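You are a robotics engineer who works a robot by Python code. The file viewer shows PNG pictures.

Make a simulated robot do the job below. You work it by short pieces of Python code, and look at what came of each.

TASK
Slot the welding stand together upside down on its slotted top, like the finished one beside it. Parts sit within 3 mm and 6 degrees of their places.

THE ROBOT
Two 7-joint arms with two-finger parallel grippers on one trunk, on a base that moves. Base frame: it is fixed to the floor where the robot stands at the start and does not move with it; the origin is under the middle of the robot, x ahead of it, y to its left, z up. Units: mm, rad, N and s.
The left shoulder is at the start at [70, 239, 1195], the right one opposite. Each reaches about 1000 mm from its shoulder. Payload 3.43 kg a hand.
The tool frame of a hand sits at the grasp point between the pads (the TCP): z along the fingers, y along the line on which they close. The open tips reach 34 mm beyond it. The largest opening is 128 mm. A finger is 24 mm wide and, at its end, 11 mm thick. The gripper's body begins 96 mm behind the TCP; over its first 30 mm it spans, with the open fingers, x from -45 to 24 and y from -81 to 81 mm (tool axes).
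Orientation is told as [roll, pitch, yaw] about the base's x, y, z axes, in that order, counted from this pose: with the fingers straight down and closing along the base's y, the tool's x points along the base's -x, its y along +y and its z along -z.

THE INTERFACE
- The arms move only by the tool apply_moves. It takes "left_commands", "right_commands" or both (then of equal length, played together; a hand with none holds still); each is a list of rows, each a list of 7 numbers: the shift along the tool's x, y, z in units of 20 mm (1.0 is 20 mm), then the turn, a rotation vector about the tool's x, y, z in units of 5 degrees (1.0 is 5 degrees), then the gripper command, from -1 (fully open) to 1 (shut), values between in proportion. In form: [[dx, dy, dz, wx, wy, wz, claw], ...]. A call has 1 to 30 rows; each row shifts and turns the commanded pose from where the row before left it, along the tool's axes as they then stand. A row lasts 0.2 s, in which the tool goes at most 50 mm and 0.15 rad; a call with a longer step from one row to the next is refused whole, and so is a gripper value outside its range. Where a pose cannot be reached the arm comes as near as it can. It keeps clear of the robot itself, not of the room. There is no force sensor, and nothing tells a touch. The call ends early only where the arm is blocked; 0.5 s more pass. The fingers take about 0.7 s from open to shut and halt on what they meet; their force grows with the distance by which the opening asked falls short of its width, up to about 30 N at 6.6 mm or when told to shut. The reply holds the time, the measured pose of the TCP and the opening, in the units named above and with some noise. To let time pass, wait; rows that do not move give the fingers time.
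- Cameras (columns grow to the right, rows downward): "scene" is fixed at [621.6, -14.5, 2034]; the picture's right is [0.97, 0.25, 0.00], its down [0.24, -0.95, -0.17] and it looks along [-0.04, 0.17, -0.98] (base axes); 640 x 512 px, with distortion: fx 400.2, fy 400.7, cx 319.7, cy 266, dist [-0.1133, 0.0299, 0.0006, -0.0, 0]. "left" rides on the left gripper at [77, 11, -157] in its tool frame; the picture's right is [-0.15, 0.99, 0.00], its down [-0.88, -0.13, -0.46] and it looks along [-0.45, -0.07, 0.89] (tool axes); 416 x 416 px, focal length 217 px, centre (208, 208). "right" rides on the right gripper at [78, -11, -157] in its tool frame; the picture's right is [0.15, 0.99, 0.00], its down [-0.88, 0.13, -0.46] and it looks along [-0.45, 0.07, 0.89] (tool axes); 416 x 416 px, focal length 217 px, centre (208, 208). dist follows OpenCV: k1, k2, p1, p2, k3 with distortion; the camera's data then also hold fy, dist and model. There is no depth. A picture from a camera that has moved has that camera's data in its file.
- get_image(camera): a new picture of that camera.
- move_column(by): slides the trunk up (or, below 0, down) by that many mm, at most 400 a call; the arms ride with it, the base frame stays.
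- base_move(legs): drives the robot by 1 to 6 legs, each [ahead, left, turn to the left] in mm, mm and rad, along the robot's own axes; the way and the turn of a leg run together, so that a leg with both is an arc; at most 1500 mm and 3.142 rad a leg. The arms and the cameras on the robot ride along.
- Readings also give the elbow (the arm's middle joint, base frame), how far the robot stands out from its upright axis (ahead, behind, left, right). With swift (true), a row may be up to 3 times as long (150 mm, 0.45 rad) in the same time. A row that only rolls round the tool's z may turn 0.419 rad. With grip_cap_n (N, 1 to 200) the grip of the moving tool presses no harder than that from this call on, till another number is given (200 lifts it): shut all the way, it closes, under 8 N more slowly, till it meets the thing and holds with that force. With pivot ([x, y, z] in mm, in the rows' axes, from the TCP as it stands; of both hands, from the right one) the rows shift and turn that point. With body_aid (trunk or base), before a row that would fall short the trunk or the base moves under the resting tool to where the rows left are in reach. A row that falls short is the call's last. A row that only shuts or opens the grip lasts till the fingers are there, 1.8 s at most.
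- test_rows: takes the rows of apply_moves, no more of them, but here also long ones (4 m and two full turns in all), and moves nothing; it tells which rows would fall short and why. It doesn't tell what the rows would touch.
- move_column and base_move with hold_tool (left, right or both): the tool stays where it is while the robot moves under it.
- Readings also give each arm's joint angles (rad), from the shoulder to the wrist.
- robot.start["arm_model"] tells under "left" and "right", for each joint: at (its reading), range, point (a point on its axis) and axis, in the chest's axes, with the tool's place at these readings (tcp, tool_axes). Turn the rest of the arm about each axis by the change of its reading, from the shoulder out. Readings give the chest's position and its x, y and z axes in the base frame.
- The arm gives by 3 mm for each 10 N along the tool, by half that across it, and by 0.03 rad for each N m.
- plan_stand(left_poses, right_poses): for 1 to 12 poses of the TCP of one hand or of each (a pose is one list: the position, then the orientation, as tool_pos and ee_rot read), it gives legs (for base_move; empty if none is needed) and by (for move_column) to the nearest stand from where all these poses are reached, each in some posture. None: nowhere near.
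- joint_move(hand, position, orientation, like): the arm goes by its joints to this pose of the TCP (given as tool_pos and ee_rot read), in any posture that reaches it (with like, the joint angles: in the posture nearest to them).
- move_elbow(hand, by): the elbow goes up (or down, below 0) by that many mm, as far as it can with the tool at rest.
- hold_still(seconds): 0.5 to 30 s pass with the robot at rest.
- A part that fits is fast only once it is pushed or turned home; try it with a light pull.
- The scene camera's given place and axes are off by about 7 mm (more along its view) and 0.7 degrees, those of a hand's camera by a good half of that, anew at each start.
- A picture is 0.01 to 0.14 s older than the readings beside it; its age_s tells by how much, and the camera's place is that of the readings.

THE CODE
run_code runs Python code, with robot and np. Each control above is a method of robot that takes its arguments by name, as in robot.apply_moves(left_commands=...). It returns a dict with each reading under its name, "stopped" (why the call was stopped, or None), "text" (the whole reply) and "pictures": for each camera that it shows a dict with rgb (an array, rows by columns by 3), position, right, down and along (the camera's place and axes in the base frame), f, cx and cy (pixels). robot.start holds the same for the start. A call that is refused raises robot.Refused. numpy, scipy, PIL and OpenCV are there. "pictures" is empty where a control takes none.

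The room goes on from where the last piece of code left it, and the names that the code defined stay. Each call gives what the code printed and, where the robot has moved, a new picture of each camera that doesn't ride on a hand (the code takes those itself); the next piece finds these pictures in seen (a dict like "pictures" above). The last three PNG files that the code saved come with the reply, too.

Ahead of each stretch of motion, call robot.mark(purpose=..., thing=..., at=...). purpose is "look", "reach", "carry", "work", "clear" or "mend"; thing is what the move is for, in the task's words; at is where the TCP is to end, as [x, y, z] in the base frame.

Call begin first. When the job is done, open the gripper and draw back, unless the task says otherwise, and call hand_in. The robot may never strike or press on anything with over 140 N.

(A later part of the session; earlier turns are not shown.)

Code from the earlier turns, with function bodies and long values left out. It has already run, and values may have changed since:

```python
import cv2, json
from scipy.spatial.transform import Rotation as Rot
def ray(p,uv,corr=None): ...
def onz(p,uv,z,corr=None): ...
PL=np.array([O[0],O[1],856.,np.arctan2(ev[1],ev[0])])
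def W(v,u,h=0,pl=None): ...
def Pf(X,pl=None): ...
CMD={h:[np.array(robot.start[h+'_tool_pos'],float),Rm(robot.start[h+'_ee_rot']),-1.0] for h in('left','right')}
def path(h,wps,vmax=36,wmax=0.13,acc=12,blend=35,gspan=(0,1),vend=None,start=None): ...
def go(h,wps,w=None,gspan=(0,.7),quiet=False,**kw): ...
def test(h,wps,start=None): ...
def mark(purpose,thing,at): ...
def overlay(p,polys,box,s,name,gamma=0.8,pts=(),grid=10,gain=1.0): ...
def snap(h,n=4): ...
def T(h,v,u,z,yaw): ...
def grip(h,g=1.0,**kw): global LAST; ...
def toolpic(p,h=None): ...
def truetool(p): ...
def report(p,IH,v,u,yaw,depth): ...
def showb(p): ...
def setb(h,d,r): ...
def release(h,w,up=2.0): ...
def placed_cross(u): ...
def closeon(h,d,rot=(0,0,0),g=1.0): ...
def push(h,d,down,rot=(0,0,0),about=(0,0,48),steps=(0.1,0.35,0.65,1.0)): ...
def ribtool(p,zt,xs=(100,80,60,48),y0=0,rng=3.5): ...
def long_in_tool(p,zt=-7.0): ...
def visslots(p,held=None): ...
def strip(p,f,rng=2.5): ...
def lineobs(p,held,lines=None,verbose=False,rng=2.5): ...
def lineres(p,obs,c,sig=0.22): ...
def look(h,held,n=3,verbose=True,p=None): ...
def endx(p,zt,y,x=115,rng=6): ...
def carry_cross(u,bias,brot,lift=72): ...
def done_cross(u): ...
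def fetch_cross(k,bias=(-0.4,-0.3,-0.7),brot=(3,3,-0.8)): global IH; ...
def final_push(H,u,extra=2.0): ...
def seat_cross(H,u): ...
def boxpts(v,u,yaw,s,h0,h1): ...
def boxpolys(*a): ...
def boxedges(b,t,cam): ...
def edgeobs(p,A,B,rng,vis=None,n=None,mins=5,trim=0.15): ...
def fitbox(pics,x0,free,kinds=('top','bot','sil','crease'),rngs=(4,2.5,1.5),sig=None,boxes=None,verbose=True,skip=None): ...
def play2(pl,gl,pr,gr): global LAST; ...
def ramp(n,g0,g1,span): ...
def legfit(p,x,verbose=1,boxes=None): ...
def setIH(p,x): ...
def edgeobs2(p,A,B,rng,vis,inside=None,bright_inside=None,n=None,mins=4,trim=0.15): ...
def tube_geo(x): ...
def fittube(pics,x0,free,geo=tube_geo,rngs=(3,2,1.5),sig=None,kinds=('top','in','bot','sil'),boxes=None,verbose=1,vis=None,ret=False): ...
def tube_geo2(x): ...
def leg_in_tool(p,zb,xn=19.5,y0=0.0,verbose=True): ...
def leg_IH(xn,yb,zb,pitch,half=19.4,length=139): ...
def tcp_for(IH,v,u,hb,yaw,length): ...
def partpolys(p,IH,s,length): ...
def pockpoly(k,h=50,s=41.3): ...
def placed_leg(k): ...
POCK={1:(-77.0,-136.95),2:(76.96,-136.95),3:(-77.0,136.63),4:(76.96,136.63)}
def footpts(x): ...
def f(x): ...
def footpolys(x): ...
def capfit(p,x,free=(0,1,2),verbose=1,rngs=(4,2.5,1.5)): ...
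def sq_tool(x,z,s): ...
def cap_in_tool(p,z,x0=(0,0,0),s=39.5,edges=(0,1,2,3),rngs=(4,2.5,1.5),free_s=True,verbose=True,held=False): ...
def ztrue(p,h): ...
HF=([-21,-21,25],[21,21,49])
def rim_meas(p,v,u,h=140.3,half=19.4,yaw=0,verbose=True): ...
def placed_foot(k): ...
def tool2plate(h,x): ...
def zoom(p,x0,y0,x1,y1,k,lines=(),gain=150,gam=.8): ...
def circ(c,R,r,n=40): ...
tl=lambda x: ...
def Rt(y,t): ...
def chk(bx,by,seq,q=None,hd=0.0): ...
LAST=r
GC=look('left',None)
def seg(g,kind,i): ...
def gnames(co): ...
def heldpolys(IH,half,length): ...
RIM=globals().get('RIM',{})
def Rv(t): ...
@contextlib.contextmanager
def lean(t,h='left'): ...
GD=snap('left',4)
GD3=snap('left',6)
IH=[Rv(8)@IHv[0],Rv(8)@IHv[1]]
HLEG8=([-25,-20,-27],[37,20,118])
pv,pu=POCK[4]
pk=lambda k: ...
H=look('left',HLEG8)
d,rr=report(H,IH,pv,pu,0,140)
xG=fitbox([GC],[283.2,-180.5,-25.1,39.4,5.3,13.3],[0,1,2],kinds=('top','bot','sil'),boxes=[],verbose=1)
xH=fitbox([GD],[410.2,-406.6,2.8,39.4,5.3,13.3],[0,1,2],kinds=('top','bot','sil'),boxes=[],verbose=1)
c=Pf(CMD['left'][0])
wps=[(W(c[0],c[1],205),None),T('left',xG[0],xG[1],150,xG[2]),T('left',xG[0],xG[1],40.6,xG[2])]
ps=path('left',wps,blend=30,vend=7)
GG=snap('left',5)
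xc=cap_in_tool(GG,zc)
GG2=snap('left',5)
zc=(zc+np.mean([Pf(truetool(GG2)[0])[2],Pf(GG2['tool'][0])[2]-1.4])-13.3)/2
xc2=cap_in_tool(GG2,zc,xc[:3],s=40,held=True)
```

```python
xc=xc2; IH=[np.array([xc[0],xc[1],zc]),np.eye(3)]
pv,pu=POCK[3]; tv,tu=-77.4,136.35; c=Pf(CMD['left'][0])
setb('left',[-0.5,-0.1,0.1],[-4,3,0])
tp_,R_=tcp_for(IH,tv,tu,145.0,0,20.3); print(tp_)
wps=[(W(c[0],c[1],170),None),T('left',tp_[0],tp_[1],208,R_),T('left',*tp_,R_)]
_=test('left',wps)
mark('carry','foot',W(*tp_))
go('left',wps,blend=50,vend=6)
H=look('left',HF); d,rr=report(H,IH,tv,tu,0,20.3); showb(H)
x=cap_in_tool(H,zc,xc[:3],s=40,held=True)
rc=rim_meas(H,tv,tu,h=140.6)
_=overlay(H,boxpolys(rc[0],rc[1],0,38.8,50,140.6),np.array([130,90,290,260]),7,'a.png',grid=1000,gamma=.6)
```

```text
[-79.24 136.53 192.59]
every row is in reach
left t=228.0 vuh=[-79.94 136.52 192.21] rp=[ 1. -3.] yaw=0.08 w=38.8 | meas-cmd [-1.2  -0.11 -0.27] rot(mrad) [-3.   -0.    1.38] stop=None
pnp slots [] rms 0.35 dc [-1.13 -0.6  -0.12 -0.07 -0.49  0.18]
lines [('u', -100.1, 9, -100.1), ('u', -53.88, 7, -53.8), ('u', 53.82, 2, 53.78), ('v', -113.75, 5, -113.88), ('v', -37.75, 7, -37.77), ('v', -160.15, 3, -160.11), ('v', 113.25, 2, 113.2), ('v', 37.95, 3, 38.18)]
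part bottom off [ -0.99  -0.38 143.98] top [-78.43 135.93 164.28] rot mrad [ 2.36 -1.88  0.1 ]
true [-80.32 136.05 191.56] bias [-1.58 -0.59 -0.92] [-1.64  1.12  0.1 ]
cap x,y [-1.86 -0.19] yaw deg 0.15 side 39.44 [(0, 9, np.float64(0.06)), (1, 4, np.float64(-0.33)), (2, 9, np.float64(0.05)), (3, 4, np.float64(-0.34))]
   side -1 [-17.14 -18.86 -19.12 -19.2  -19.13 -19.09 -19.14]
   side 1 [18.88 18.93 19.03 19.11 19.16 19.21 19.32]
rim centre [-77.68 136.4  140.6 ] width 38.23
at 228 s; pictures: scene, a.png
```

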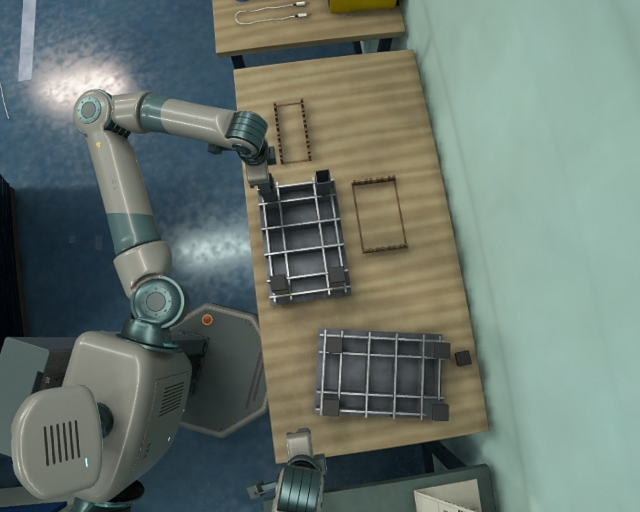

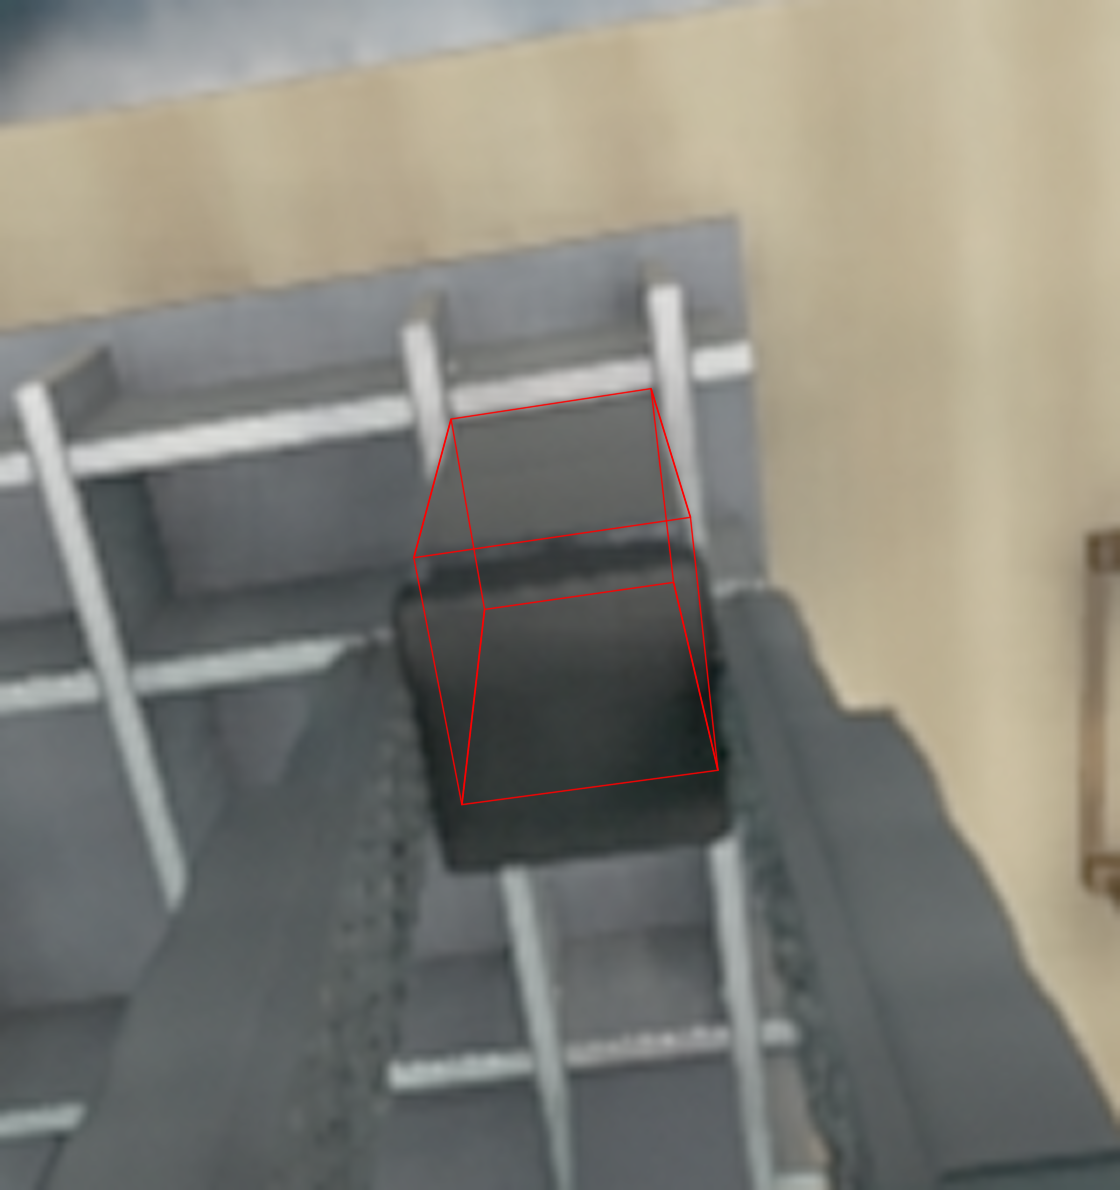

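```python
tv,tu=-77.55,136.35
mark('work','foot',W(tv-1.8,tu,177.4))
push('left',[0.7,0.35],7.6,steps=(.1,.38,.7,1))
H=look('left',HF); d,rr=report(H,IH,tv,tu,0,20.3); showb(H)
x=cap_in_tool(H,zc,xc[:3],s=40,held=True)
_=overlay(H,boxpolys(tv,tu,0,38.8,50,140.6),np.array([130,90,290,260]),7,'a.png',grid=1000,gamma=.6)
```

```text
left t=229.1 vuh=[-79.1  137.8  186.01] rp=[ 1. -3.] yaw=0.08 w=38.8 | meas-cmd [-1.06  0.82  1.13] rot(mrad) [-3.   -0.    1.38] stop=None
pnp slots [] rms 0.41 dc [-1.11  0.99  0.11 -0.76 -0.56  0.81]
lines [('u', -100.1, 9, -100.24), ('u', -53.88, 7, -53.73), ('u', 53.82, 3, 53.77), ('v', -113.75, 5, -113.86), ('v', -37.75, 7, -37.78), ('v', -160.15, 2, -160.11), ('v', 113.25, 2, 113.17), ('v', 37.95, 3, 38.21)]
part bottom off [  0.01  -0.4  136.53] top [-77.63 135.95 156.83] rot mrad [ 0.12 -4.31  0.8 ]
true [-79.59 136.13 184.1 ] bias [-1.55 -0.85 -0.78] [-3.88 -1.31  0.79]
cap x,y [-1.89 -0.36] yaw deg 0.02 side 39.35 [(0, 9, np.float64(0.01)), (1, 4, np.float64(-0.41)), (2, 9, np.float64(0.04)), (3, 4, np.float64(-0.17))]
at 229 s; pictures: scene, a.png
```

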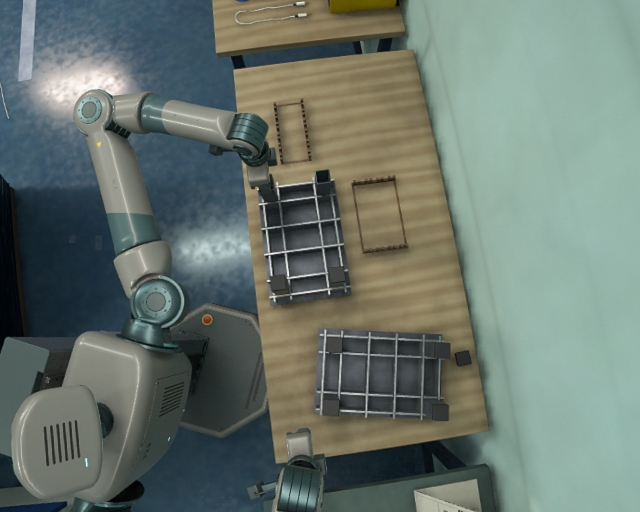

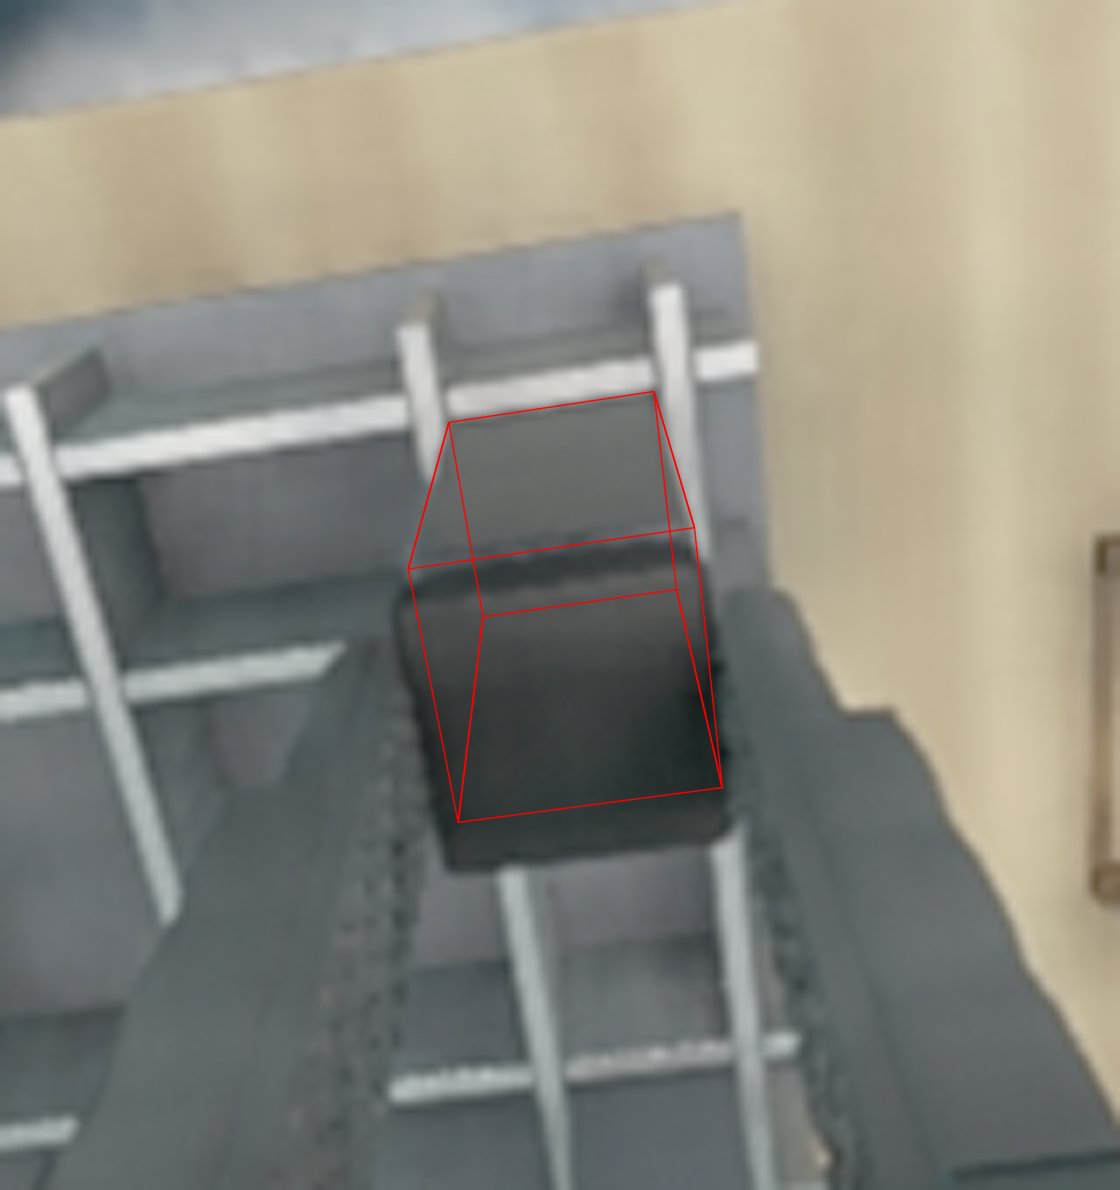

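```python
push('left',[0.1,0.2],9.8,steps=(.3,.6,.85,1))
H=look('left',HF); d,rr=report(H,IH,tv,tu,0,20.3); showb(H)
x=cap_in_tool(H,zc,xc[:3],s=40,held=True)
_=overlay(H,[],np.array([130,90,290,260]),7,'a.png',grid=1000,gamma=.6)
```

```text
left t=230.2 vuh=[-79.14 136.63 178.41] rp=[ 3. -5.] yaw=0.08 w=38.8 | meas-cmd [-1.2  -0.55  3.33] rot(mrad) [-1.   -2.    1.39] stop=None
pnp slots [] rms 0.4 dc [-0.04  0.3  -0.69 -1.22 -0.31  1.08]
lines [('u', -100.1, 9, -100.14), ('u', -53.88, 7, -53.72), ('u', 53.82, 3, 53.72), ('v', -113.75, 5, -113.83), ('v', -37.75, 7, -37.78), ('v', -160.15, 4, -160.11), ('v', 113.25, 2, 113.14), ('v', 37.95, 3, 38.15)]
part bottom off [  0.27  -0.54 129.47] top [-77.38 135.77 149.77] rot mrad [ 1.99 -5.17  1.37]
true [-79.36 135.9  177.04] bias [-1.42 -1.29  1.96] [-2.01 -2.17  1.37]
cap x,y [-1.87 -0.37] yaw deg 0.03 side 39.4 [(0, 9, np.float64(0.05)), (1, 4, np.float64(-0.17)), (2, 9, np.float64(0.06)), (3, 4, np.float64(-0.14))]
at 230 s; pictures: scene, a.png
```

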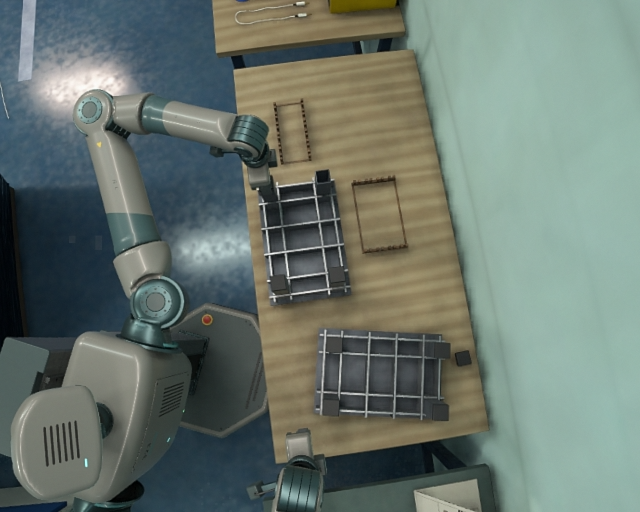

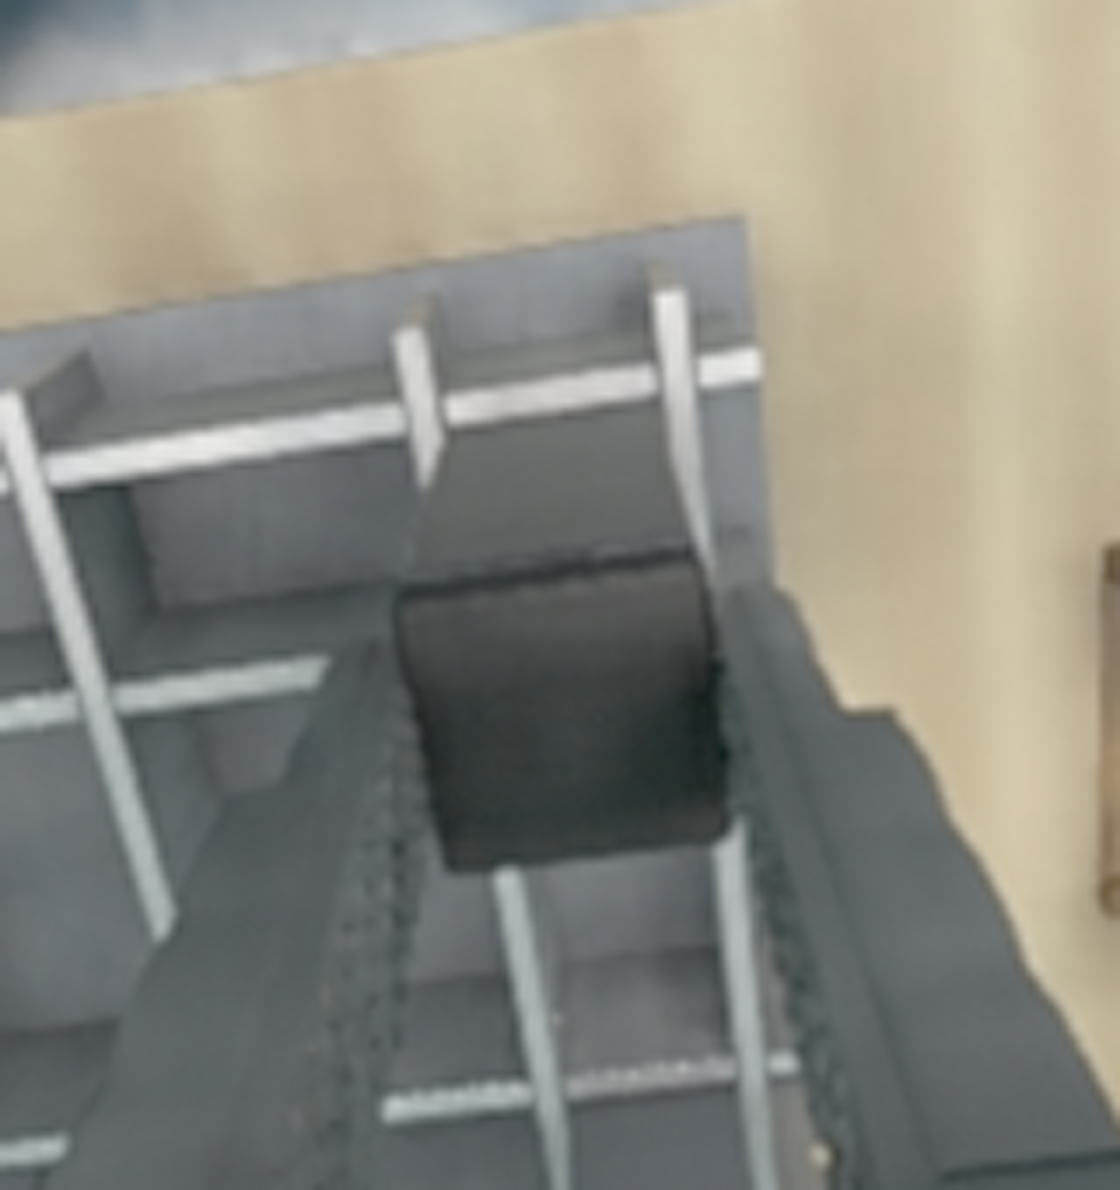

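```python
mark('clear','foot',W(tv,tu,205))
release('left',58,up=2.8); placed_foot(3)
c=Pf(CMD['left'][0])
setb('left',[-1.2,0.0,0.0],[-2,3,0])
gH=(407.3,-407.2); RH=Rt(3.9,7)
wps=[(W(c[0],c[1],215),None),T('left',*gH,210,RH),T('left',*gH,125,RH)]
ps=path('left',wps,blend=25,vend=8); print(np.array([Pf(p[0]) for p in ps]).round(0).tolist())
_=test('left',wps+[T('left',*gH,40.8,RH)])
mark('reach','foot',W(*gH,40.8))
go('left',wps,blend=25,vend=8)
print('elbow',Pf(np.array(LAST['left_elbow'])),LAST['left_joint angles'])
GH=snap('left',5); showb(GH)
xH2=fitbox([GH],xH,[0,1,2],kinds=('top','bot','sil'),boxes=[],verbose=1)
_=overlay(GH,boxpolys(*xH2),np.array([0,0,416,320]),4,'a.png',grid=1000,gamma=.8)
```

```text
[[-78.0, 137.0, 186.0], [-77.0, 136.0, 204.0], [-64.0, 121.0, 215.0], [-40.0, 95.0, 215.0], [-17.0, 69.0, 214.0], [6.0, 44.0, 214.0], [29.0, 18.0, 214.0], [52.0, -8.0, 214.0], [75.0, -34.0, 213.0], [98.0, -59.0, 213.0], [121.0, -85.0, 213.0], [144.0, -111.0, 213.0], [167.0, -137.0, 212.0], [190.0, -162.0, 212.0], [213.0, -188.0, 212.0], [236.0, -214.0, 212.0], [259.0, -240.0, 212.0], [282.0, -266.0, 211.0], [305.0, -291.0, 211.0], [328.0, -317.0, 211.0], [351.0, -343.0, 211.0], [374.0, -369.0, 210.0], [397.0, -394.0, 210.0], [408.0, -407.0, 192.0], [408.0, -407.0, 164.0], [408.0, -407.0, 143.0], [408.0, -407.0, 130.0], [408.0, -407.0, 125.0]]
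every row is in reach
left t=237.8 vuh=[ 408.06 -406.77  129.51] rp=[  -5. -124.] yaw=3.98 w=58.0 | meas-cmd [-0.44  0.43  4.51] rot(mrad) [-6.83  0.84  0.69] stop=None
elbow [ 112.55 -193.08  329.81] [1.55, 0.408, -1.377, 0.831, 1.339, -1.604, 0.85]
true [ 405.98 -407.37  127.53] bias [-2.52 -0.17  2.53] [-5.52  2.57  0.11]
box [ 411.18 -405.94    3.14   39.4     5.3    13.3 ] n 28 med 0.29
at 238 s; pictures: scene, a.png
```

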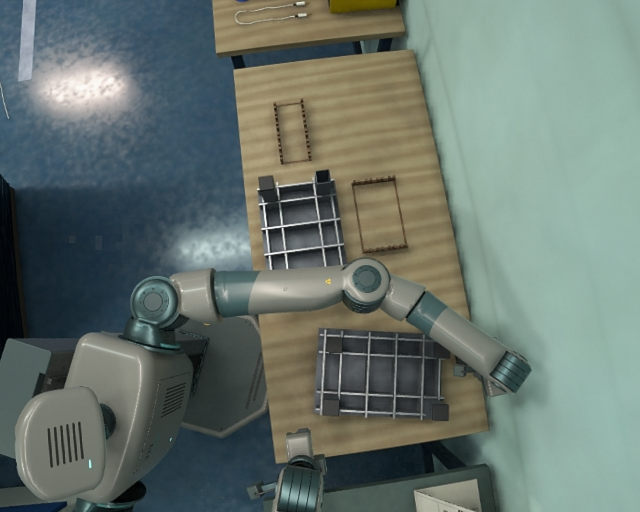

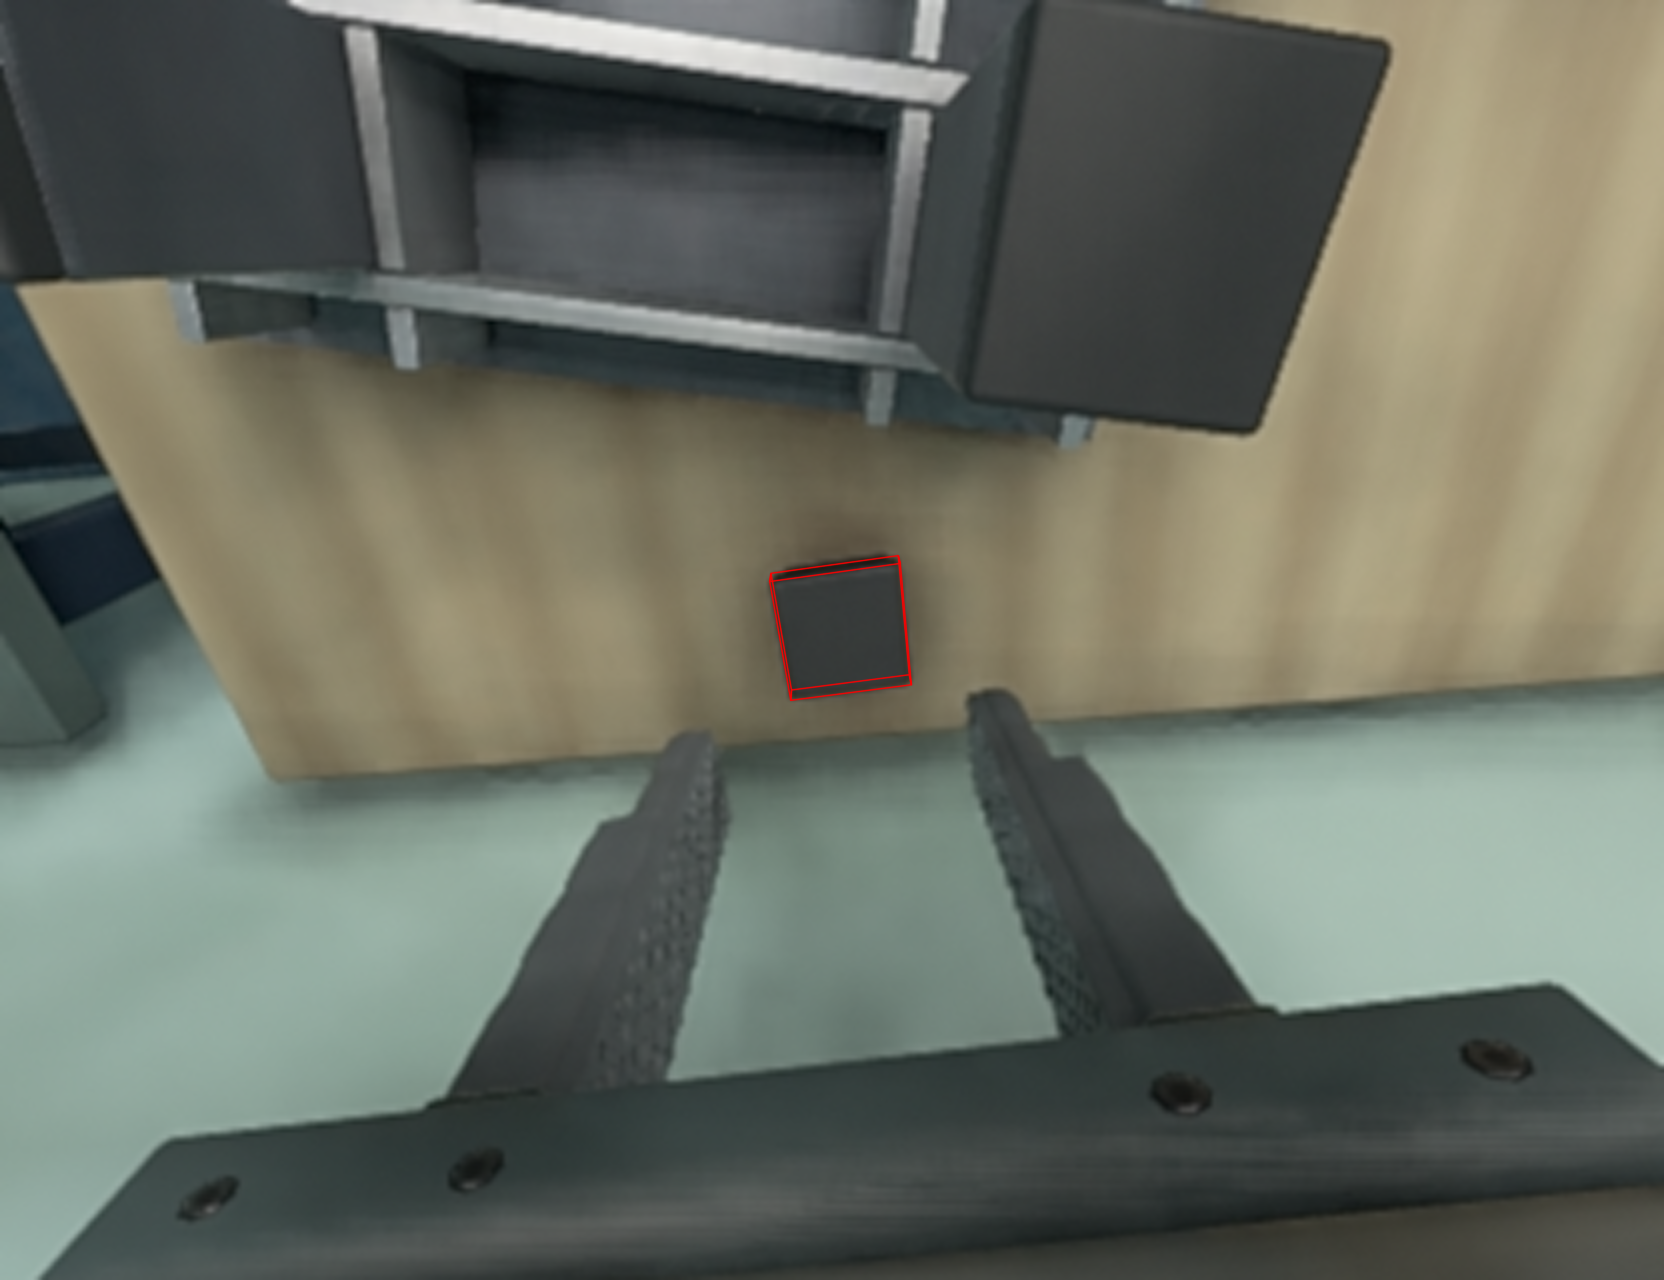

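```python
uv=np.array([[1390,45],[1257,433],[970,397]])/4-0.375
for h_ in (148,150,152): P_=Pf(onz(GH,uv,PL[2]+h_)); print(h_,P_.round(1).tolist(),np.linalg.norm(np.diff(P_,axis=0),axis=1))
setb('left',[-2.0,-0.2,1.2],[-4.5,2.8,0])
gH=(407.6,-406.4); RH=Rt(3.3,7)
go('left',[T('left',*gH,41.3,RH)],vend=6,vmax=30)
print('elbow',Pf(np.array(LAST['left_elbow'])))
GH2=snap('left',6); showb(GH2)
zc=np.mean([Pf(truetool(GH2)[0])[2],Pf(GH2['tool'][0])[2]-1.4])-13.3; print('zc',zc)
with lean(7):
    xc=cap_in_tool(GH2,zc,(-3.7,0,0),s=40)
    _=overlay(toolpic(GH2),[sq_tool(xc,zc,xc[3])],np.array([130,110,290,260]),7,'a.png',grid=1000,gamma=.7)
```

```text
148 [[298.1, -341.2, 148.0], [336.2, -348.2, 148.0], [328.8, -386.2, 148.0]] [38.73 38.72]
150 [[298.3, -342.3, 150.0], [335.8, -349.1, 150.0], [328.5, -386.5, 150.0]] [38.11 38.1 ]
152 [[298.5, -343.3, 152.0], [335.4, -350.0, 152.0], [328.2, -386.8, 152.0]] [37.48 37.47]
left t=239.7 vuh=[ 409.35 -404.38   44.21] rp=[  -3. -122.] yaw=3.52 w=58.0 | meas-cmd [-0.25  1.82  4.11] rot(mrad) [-7.49  2.79  3.42] stop=None
elbow [ 109.68 -196.45  288.21]
true [ 407.85 -406.59   40.87] bias [-1.75 -0.39  0.77] [-8.9   3.03  1.56]
zc 28.54296372801957
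cap x,y [-4.79  0.19] yaw deg -0.06 side 39.91 [(0, 9, np.float64(0.16)), (1, 8, np.float64(-0.26)), (2, 9, np.float64(0.15)), (3, 9, np.float64(-0.18))]
at 240 s; pictures: scene, a.png
```

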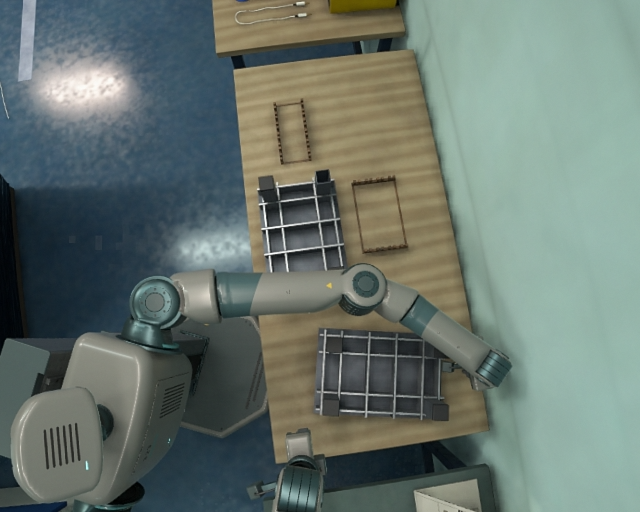

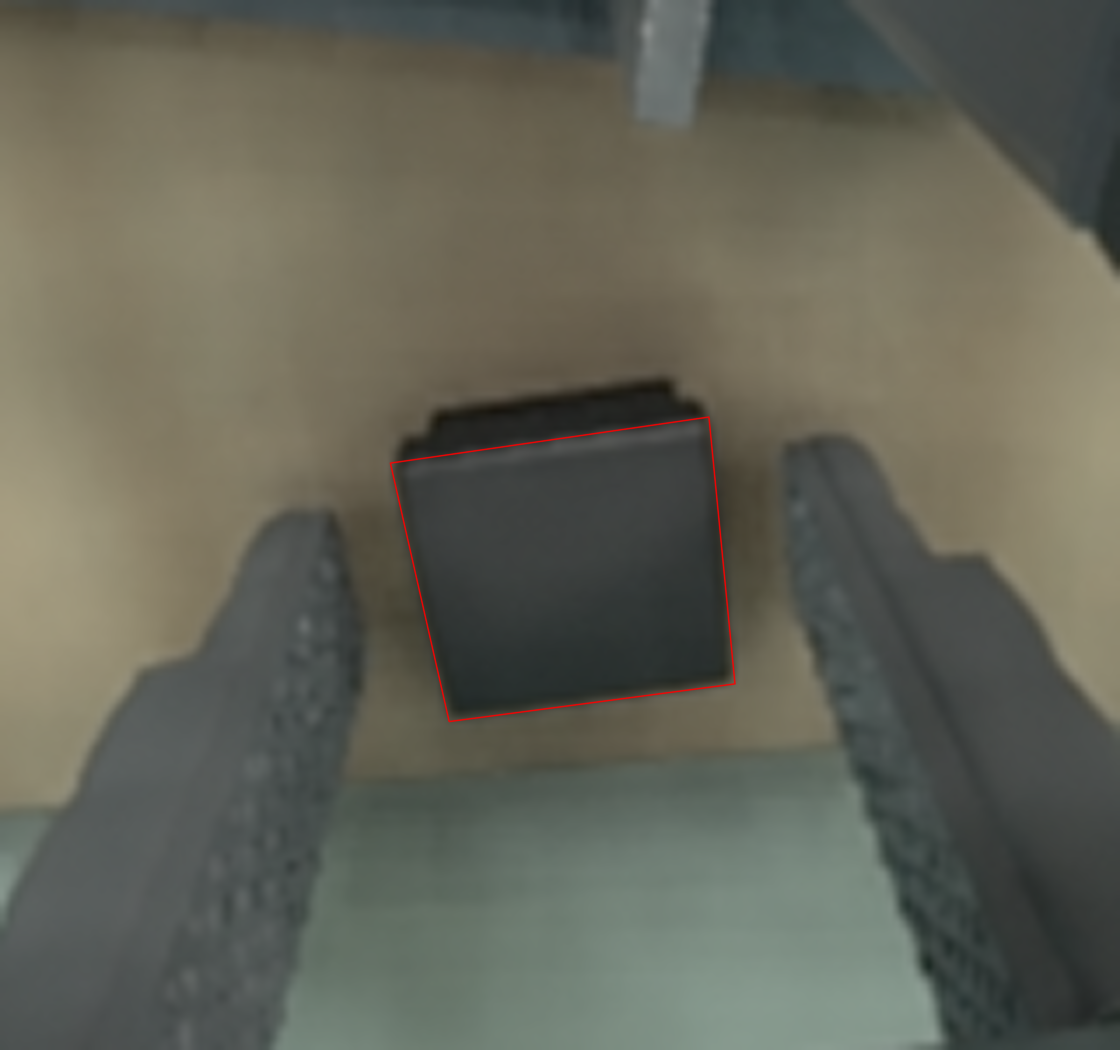

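```python
for p_ in (GG,GG2,GD3,GH,GH2): print(Pf(np.array(p_['r']['left_tool_pos'])),Pf(p_['tool'][0]),Pf(truetool(p_)[0]),p_['r']['time_s'])
GH3=snap('left',8); print(Pf(np.array(GH3['r']['left_tool_pos']))); showb(GH3)
with lean(7):
    for z_ in (27.5,28.5): cap_in_tool(GH3,z_,(-4,0,0),s=40)
for z_ in (27.3,): cap_in_tool(GG,z_,(-1.6,0,0),s=40)
```

```text
Traceback (most recent call last):
  File "code128", line 1, in <module>
    for p_ in (GG,GG2,GD3,GH,GH2): print(Pf(np.array(p_['r']['left_tool_pos'])),Pf(p_['tool'][0]),Pf(truetool(p_)[0]),p_['r']['time_s'])
                                                     ~~~~~~~^^^^^^^^^^^^^^^^^
KeyError: 'left_tool_pos'
at 240 s; pictures: none, as the robot has not moved
```

```python
print(GH2['r'])
GH3=snap('left',8); showb(GH3)
with lean(7):
    for z_ in (27.5,28.5): cap_in_tool(GH3,z_,(-4,0,0),s=40)
for z_ in (27.3,): cap_in_tool(GG,z_,(-1.6,0,0),s=40)
def sidewidth(p,z,x):
    q=toolpic(p); Q=sq_tool(x,z,x[3]); out=[]
    for i in (1,3):
        ob=edgeobs2(q,Q[i],Q[(i+1)%4],1.5,lambda X:True,Q.mean(0),False,n=9,mins=2.5,trim=.15)
        t,d=ray(q,np.array([o[1] for o in ob])); B=t+d*((z-t[2])/d[:,2:3]); out.append(np.mean(B[:,1]))
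    return out,abs(out[0]-out[1])
print(sidewidth(GG,27.3,cap_in_tool(GG,27.3,(-1.6,0,0),s=40,verbose=False)))
with lean(7):
    for z_ in (27.5,28.5): print(sidewidth(GH3,z_,cap_in_tool(GH3,z_,(-4,0,0),s=40,verbose=False)))
```

```text
{'stopped': None, 'taken': ''}
true [ 407.85 -406.59   40.87] bias [-1.75 -0.39  0.77] [-8.9   3.03  1.56]
cap x,y [-4.2   0.25] yaw deg -0.06 side 39.68 [(0, 9, np.float64(0.18)), (1, 8, np.float64(-0.27)), (2, 9, np.float64(0.15)), (3, 9, np.float64(-0.14))]
cap x,y [-4.76  0.19] yaw deg -0.07 side 39.9 [(0, 9, np.float64(0.18)), (1, 8, np.float64(-0.27)), (2, 9, np.float64(0.15)), (3, 9, np.float64(-0.14))]
cap x,y [-1.62  0.25] yaw deg 0.54 side 40.01 [(0, 9, np.float64(0.09)), (1, 9, np.float64(-0.2)), (2, 9, np.float64(0.15)), (3, 9, np.float64(-0.11))]
([np.float64(20.396380658114282), np.float64(-19.869811856133172)], np.float64(40.26619251424745))
([np.float64(20.34295538112126), np.float64(-19.74021090921244)], np.float64(40.0831662903337))
([np.float64(20.411383060661386), np.float64(-19.908078811722994)], np.float64(40.31946187238438))
at 240 s; pictures: none, as the robot has not moved
```

```python
closeon('left',[0,0,-1.0])
GH4=snap('left',8); showb(GH4)
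with lean(7):
    for z_ in (27.5,28.5): xc=cap_in_tool(GH4,z_,(-4.4,0,0),s=40,held=True)
    _=overlay(toolpic(GH4),[sq_tool(xc,28.5,xc[3])],np.array([130,110,290,260]),7,'a.png',grid=1000,gamma=.7)
# height change from the picture of the finished stand beside it
def reg(p,q,box):
    g=lambda p:cv2.cvtColor(p['rgb'].astype(np.float32),cv2.COLOR_RGB2GRAY)
    a,b=g(p),g(q); M=np.eye(2,3,dtype=np.float32); m=np.zeros(a.shape,np.uint8); m[box[1]:box[3],box[0]:box[2]]=1
    cc,M=cv2.findTransformECC(a,b,M,cv2.MOTION_AFFINE,(3,200,1e-6),m,3); return cc,M
print(reg(GH3,GH4,(5,5,410,135)))
```

```text
left t=241.1 vuh=[ 408.4  -405.94   42.31] rp=[  -4. -121.] yaw=3.52 w=38.7 | meas-cmd [-1.2   0.26  3.21] rot(mrad) [-8.54  3.73  3.3 ] stop=None
true [ 408.27 -406.46   41.63] bias [-1.33 -0.26  2.53] [-8.42  4.51  2.63]
cap x,y [-4.44 -0.25] yaw deg -0.64 side 39.57 [(0, 9, np.float64(0.02)), (1, 4, np.float64(-0.16)), (2, 9, np.float64(0.04)), (3, 4, np.float64(-0.01))]
cap x,y [-5.01 -0.3 ] yaw deg -0.64 side 39.79 [(0, 9, np.float64(0.02)), (1, 4, np.float64(-0.16)), (2, 9, np.float64(0.03)), (3, 4, np.float64(-0.01))]
(0.9989815686523209, array([[ 1.01,  0.  , -1.67],
       [ 0.  ,  1.  , -0.77]], dtype=float32))
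at 241 s; pictures: scene, a.png
```

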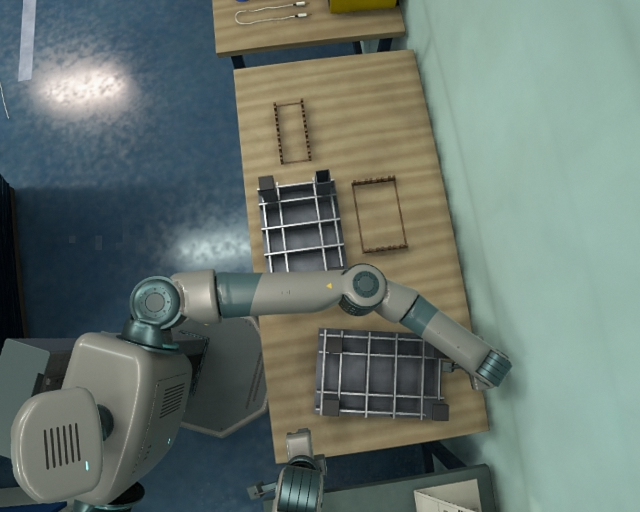

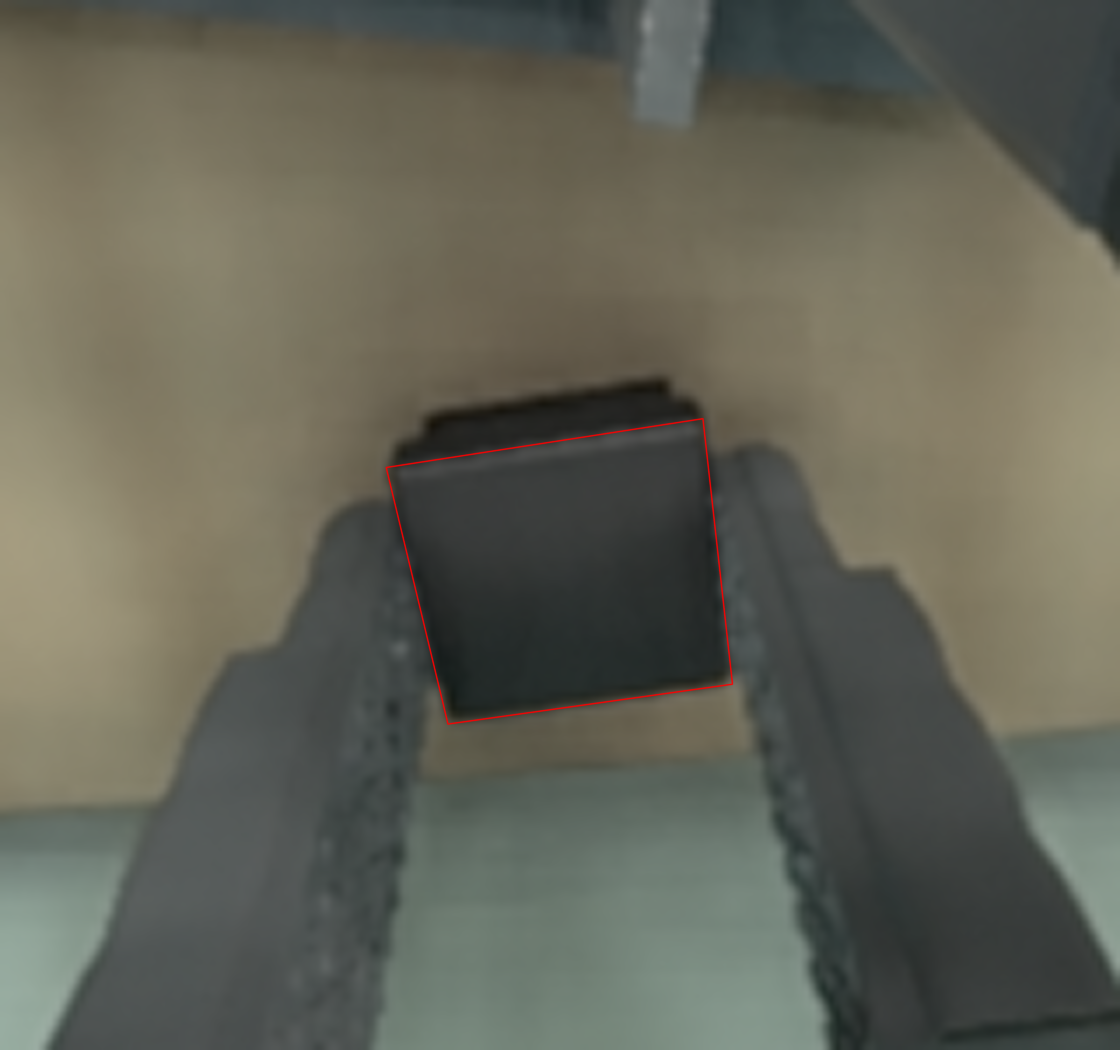

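```python
zc=28.0
with lean(7): xc=cap_in_tool(GH4,zc,(-4.6,0,0),s=40,held=True)
IHv=[np.array([xc[0],xc[1],zc]),Rot.from_euler('z',xc[2]*0.5).as_matrix()]; IH=[Rv(7)@IHv[0],Rv(7)@IHv[1]]
HF7=([-24,-21,23],[23,21,51])
pv,pu=POCK[4]; tv,tu=RIM[4]; c=Pf(CMD['left'][0])
setb('left',[-1.5,-0.3,-0.3],[-5,1,3])
tp_,R_=tcp_for(IH,tv,tu,145.3,0,20.3); print(tp_)
wps=[(W(c[0],c[1],218),None),T('left',tp_[0],tp_[1],212,R_),T('left',*tp_,R_)]
_=test('left',wps)
mark('carry','foot',W(*tp_))
go('left',wps,blend=30,vend=6,acc=10)
H=look('left',HF7); d,rr=report(H,IH,tv,tu,0,20.3); showb(H)
with lean(7): x=cap_in_tool(H,zc,xc[:3],s=40,held=True)
rc=rim_meas(H,tv,tu,h=140.6)
_=overlay(H,boxpolys(rc[0],rc[1],0,38.8,50,140.6),np.array([130,90,290,260]),7,'a.png',grid=1000,gamma=.6)
```

```text
cap x,y [-4.73 -0.28] yaw deg -0.64 side 39.68 [(0, 9, np.float64(0.02)), (1, 4, np.float64(-0.16)), (2, 9, np.float64(0.03)), (3, 4, np.float64(-0.01))]
[ 71.78 137.   193.6 ]
every row is in reach
left t=249.5 vuh=[ 71.97 139.22 195.81] rp=[   4. -121.] yaw=-0.32 w=38.7 | meas-cmd [-1.31  1.92  1.91] rot(mrad) [-1.02  2.14  3.49] stop=None
pnp slots [] rms 0.32 dc [-0.85  1.26  0.8  -0.6   0.19 -0.73]
lines [('u', -53.88, 7, -53.83), ('u', 53.82, 9, 53.79), ('u', 100.1, 8, 100.01), ('v', -113.75, 2, -113.82), ('v', -37.75, 8, -37.78), ('v', 113.25, 5, 113.33), ('v', 160.02, 5, 160.03), ('v', 37.95, 8, 38.01)]
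part bottom off [ -0.39   0.73 145.76] top [ 76.1  137.33 166.06] rot mrad [ 4.88 -0.23 -1.48]
true [ 71.37 137.51 194.06] bias [-1.9   0.2   0.16] [-0.12  0.77  1.52]
cap x,y [-4.71 -0.17] yaw deg -0.57 side 39.62 [(0, 9, np.float64(0.06)), (1, 4, np.float64(-0.04)), (2, 9, np.float64(0.03)), (3, 4, np.float64(-0.03))]
   side -1 [-19.67 -19.41 -19.56 -19.44 -18.16 -18.33]
   side 1 [19.33 19.38 19.42 19.44 19.43 19.45 19.51]
rim centre [ 76.67 136.72 140.6 ] width 38.86
at 250 s; pictures: scene, a.png
```

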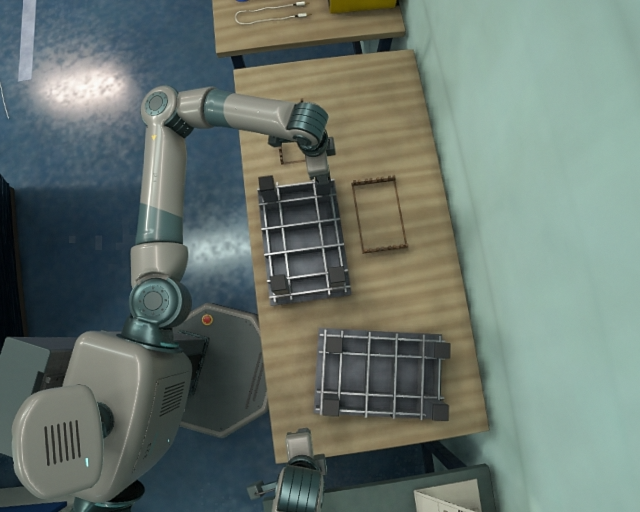

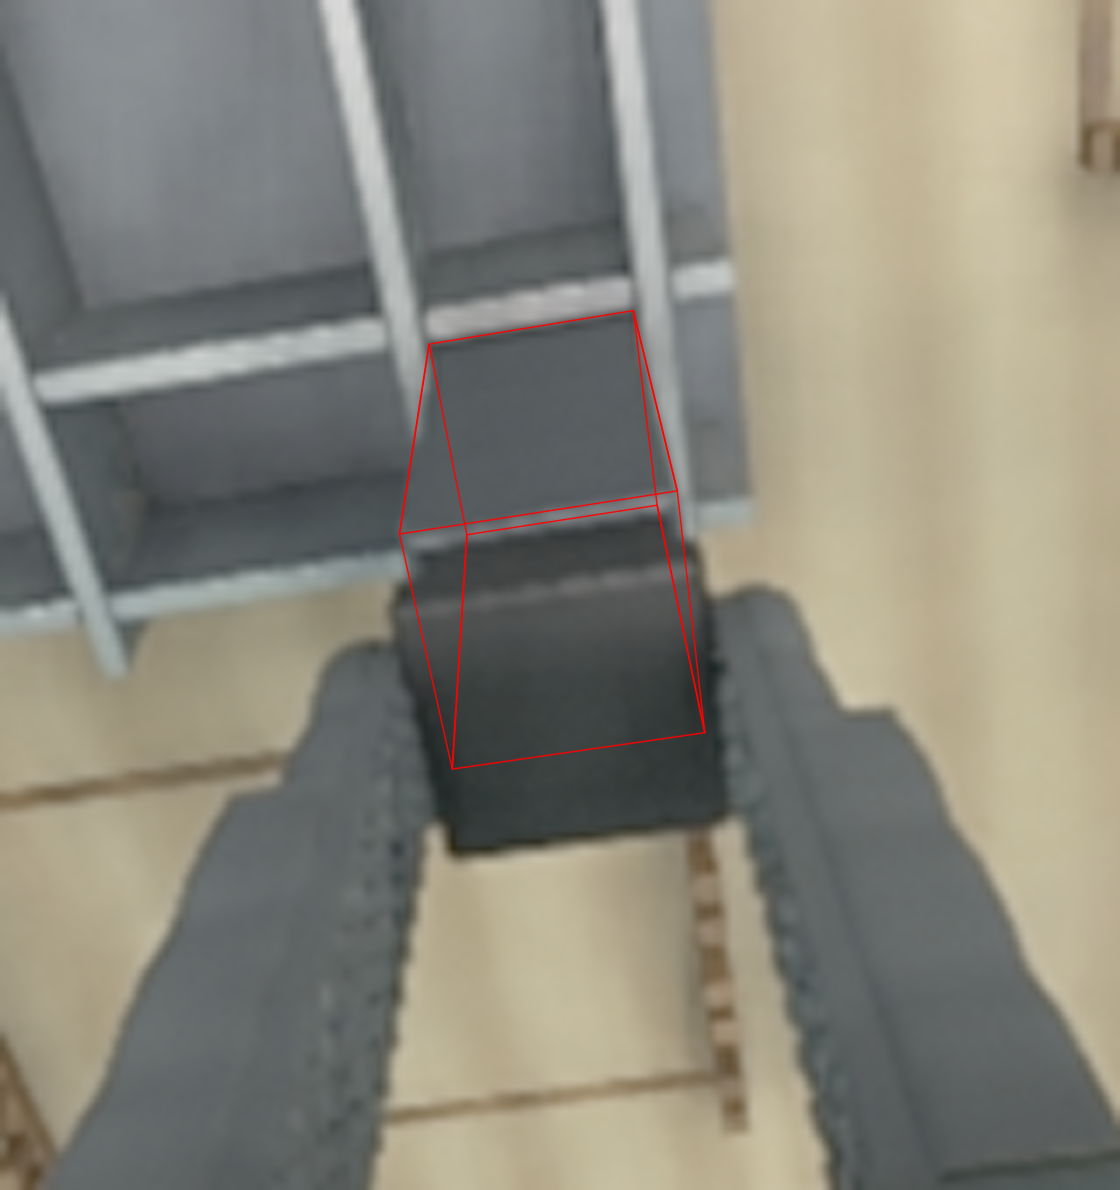

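```python
tv,tu=76.55,136.72
mark('work','foot',W(tv-4.7,tu,178))
push('left',[0.35,-0.65],9.0,steps=(.12,.4,.7,1))
H=look('left',HF7); d,rr=report(H,IH,tv,tu,0,20.3); showb(H)
with lean(7): x=cap_in_tool(H,zc,xc[:3],s=40,held=True)
_=overlay(H,boxpolys(tv,tu,0,38.8,50,140.6),np.array([130,90,290,260]),7,'a.png',grid=1000,gamma=.6)
```

```text
left t=250.6 vuh=[ 72.39 137.86 189.81] rp=[   3. -121.] yaw=-0.32 w=38.7 | meas-cmd [-1.24  1.21  4.91] rot(mrad) [-2.01  2.15  3.37] stop=None
pnp slots [] rms 0.32 dc [-0.23  0.93  0.03 -0.46 -0.27  0.68]
lines [('u', -53.88, 7, -53.81), ('u', 53.82, 9, 53.81), ('u', 100.1, 8, 100.0), ('v', -113.75, 1, -113.75), ('v', -37.75, 8, -37.86), ('v', 113.25, 5, 113.3), ('v', 160.02, 5, 160.0), ('v', 37.95, 8, 38.04)]
part bottom off [ -0.87   0.12 140.14] top [ 75.68 136.79 160.44] rot mrad [ 2.45 -0.08 -1.52]
true [ 70.95 137.03 188.44] bias [-2.67  0.38  3.54] [-2.55  0.92  1.48]
cap x,y [-4.72 -0.17] yaw deg -0.59 side 39.63 [(0, 9, np.float64(0.03)), (1, 4, np.float64(-0.02)), (2, 9, np.float64(0.01)), (3, 4, np.float64(-0.02))]
at 251 s; pictures: scene, a.png
```

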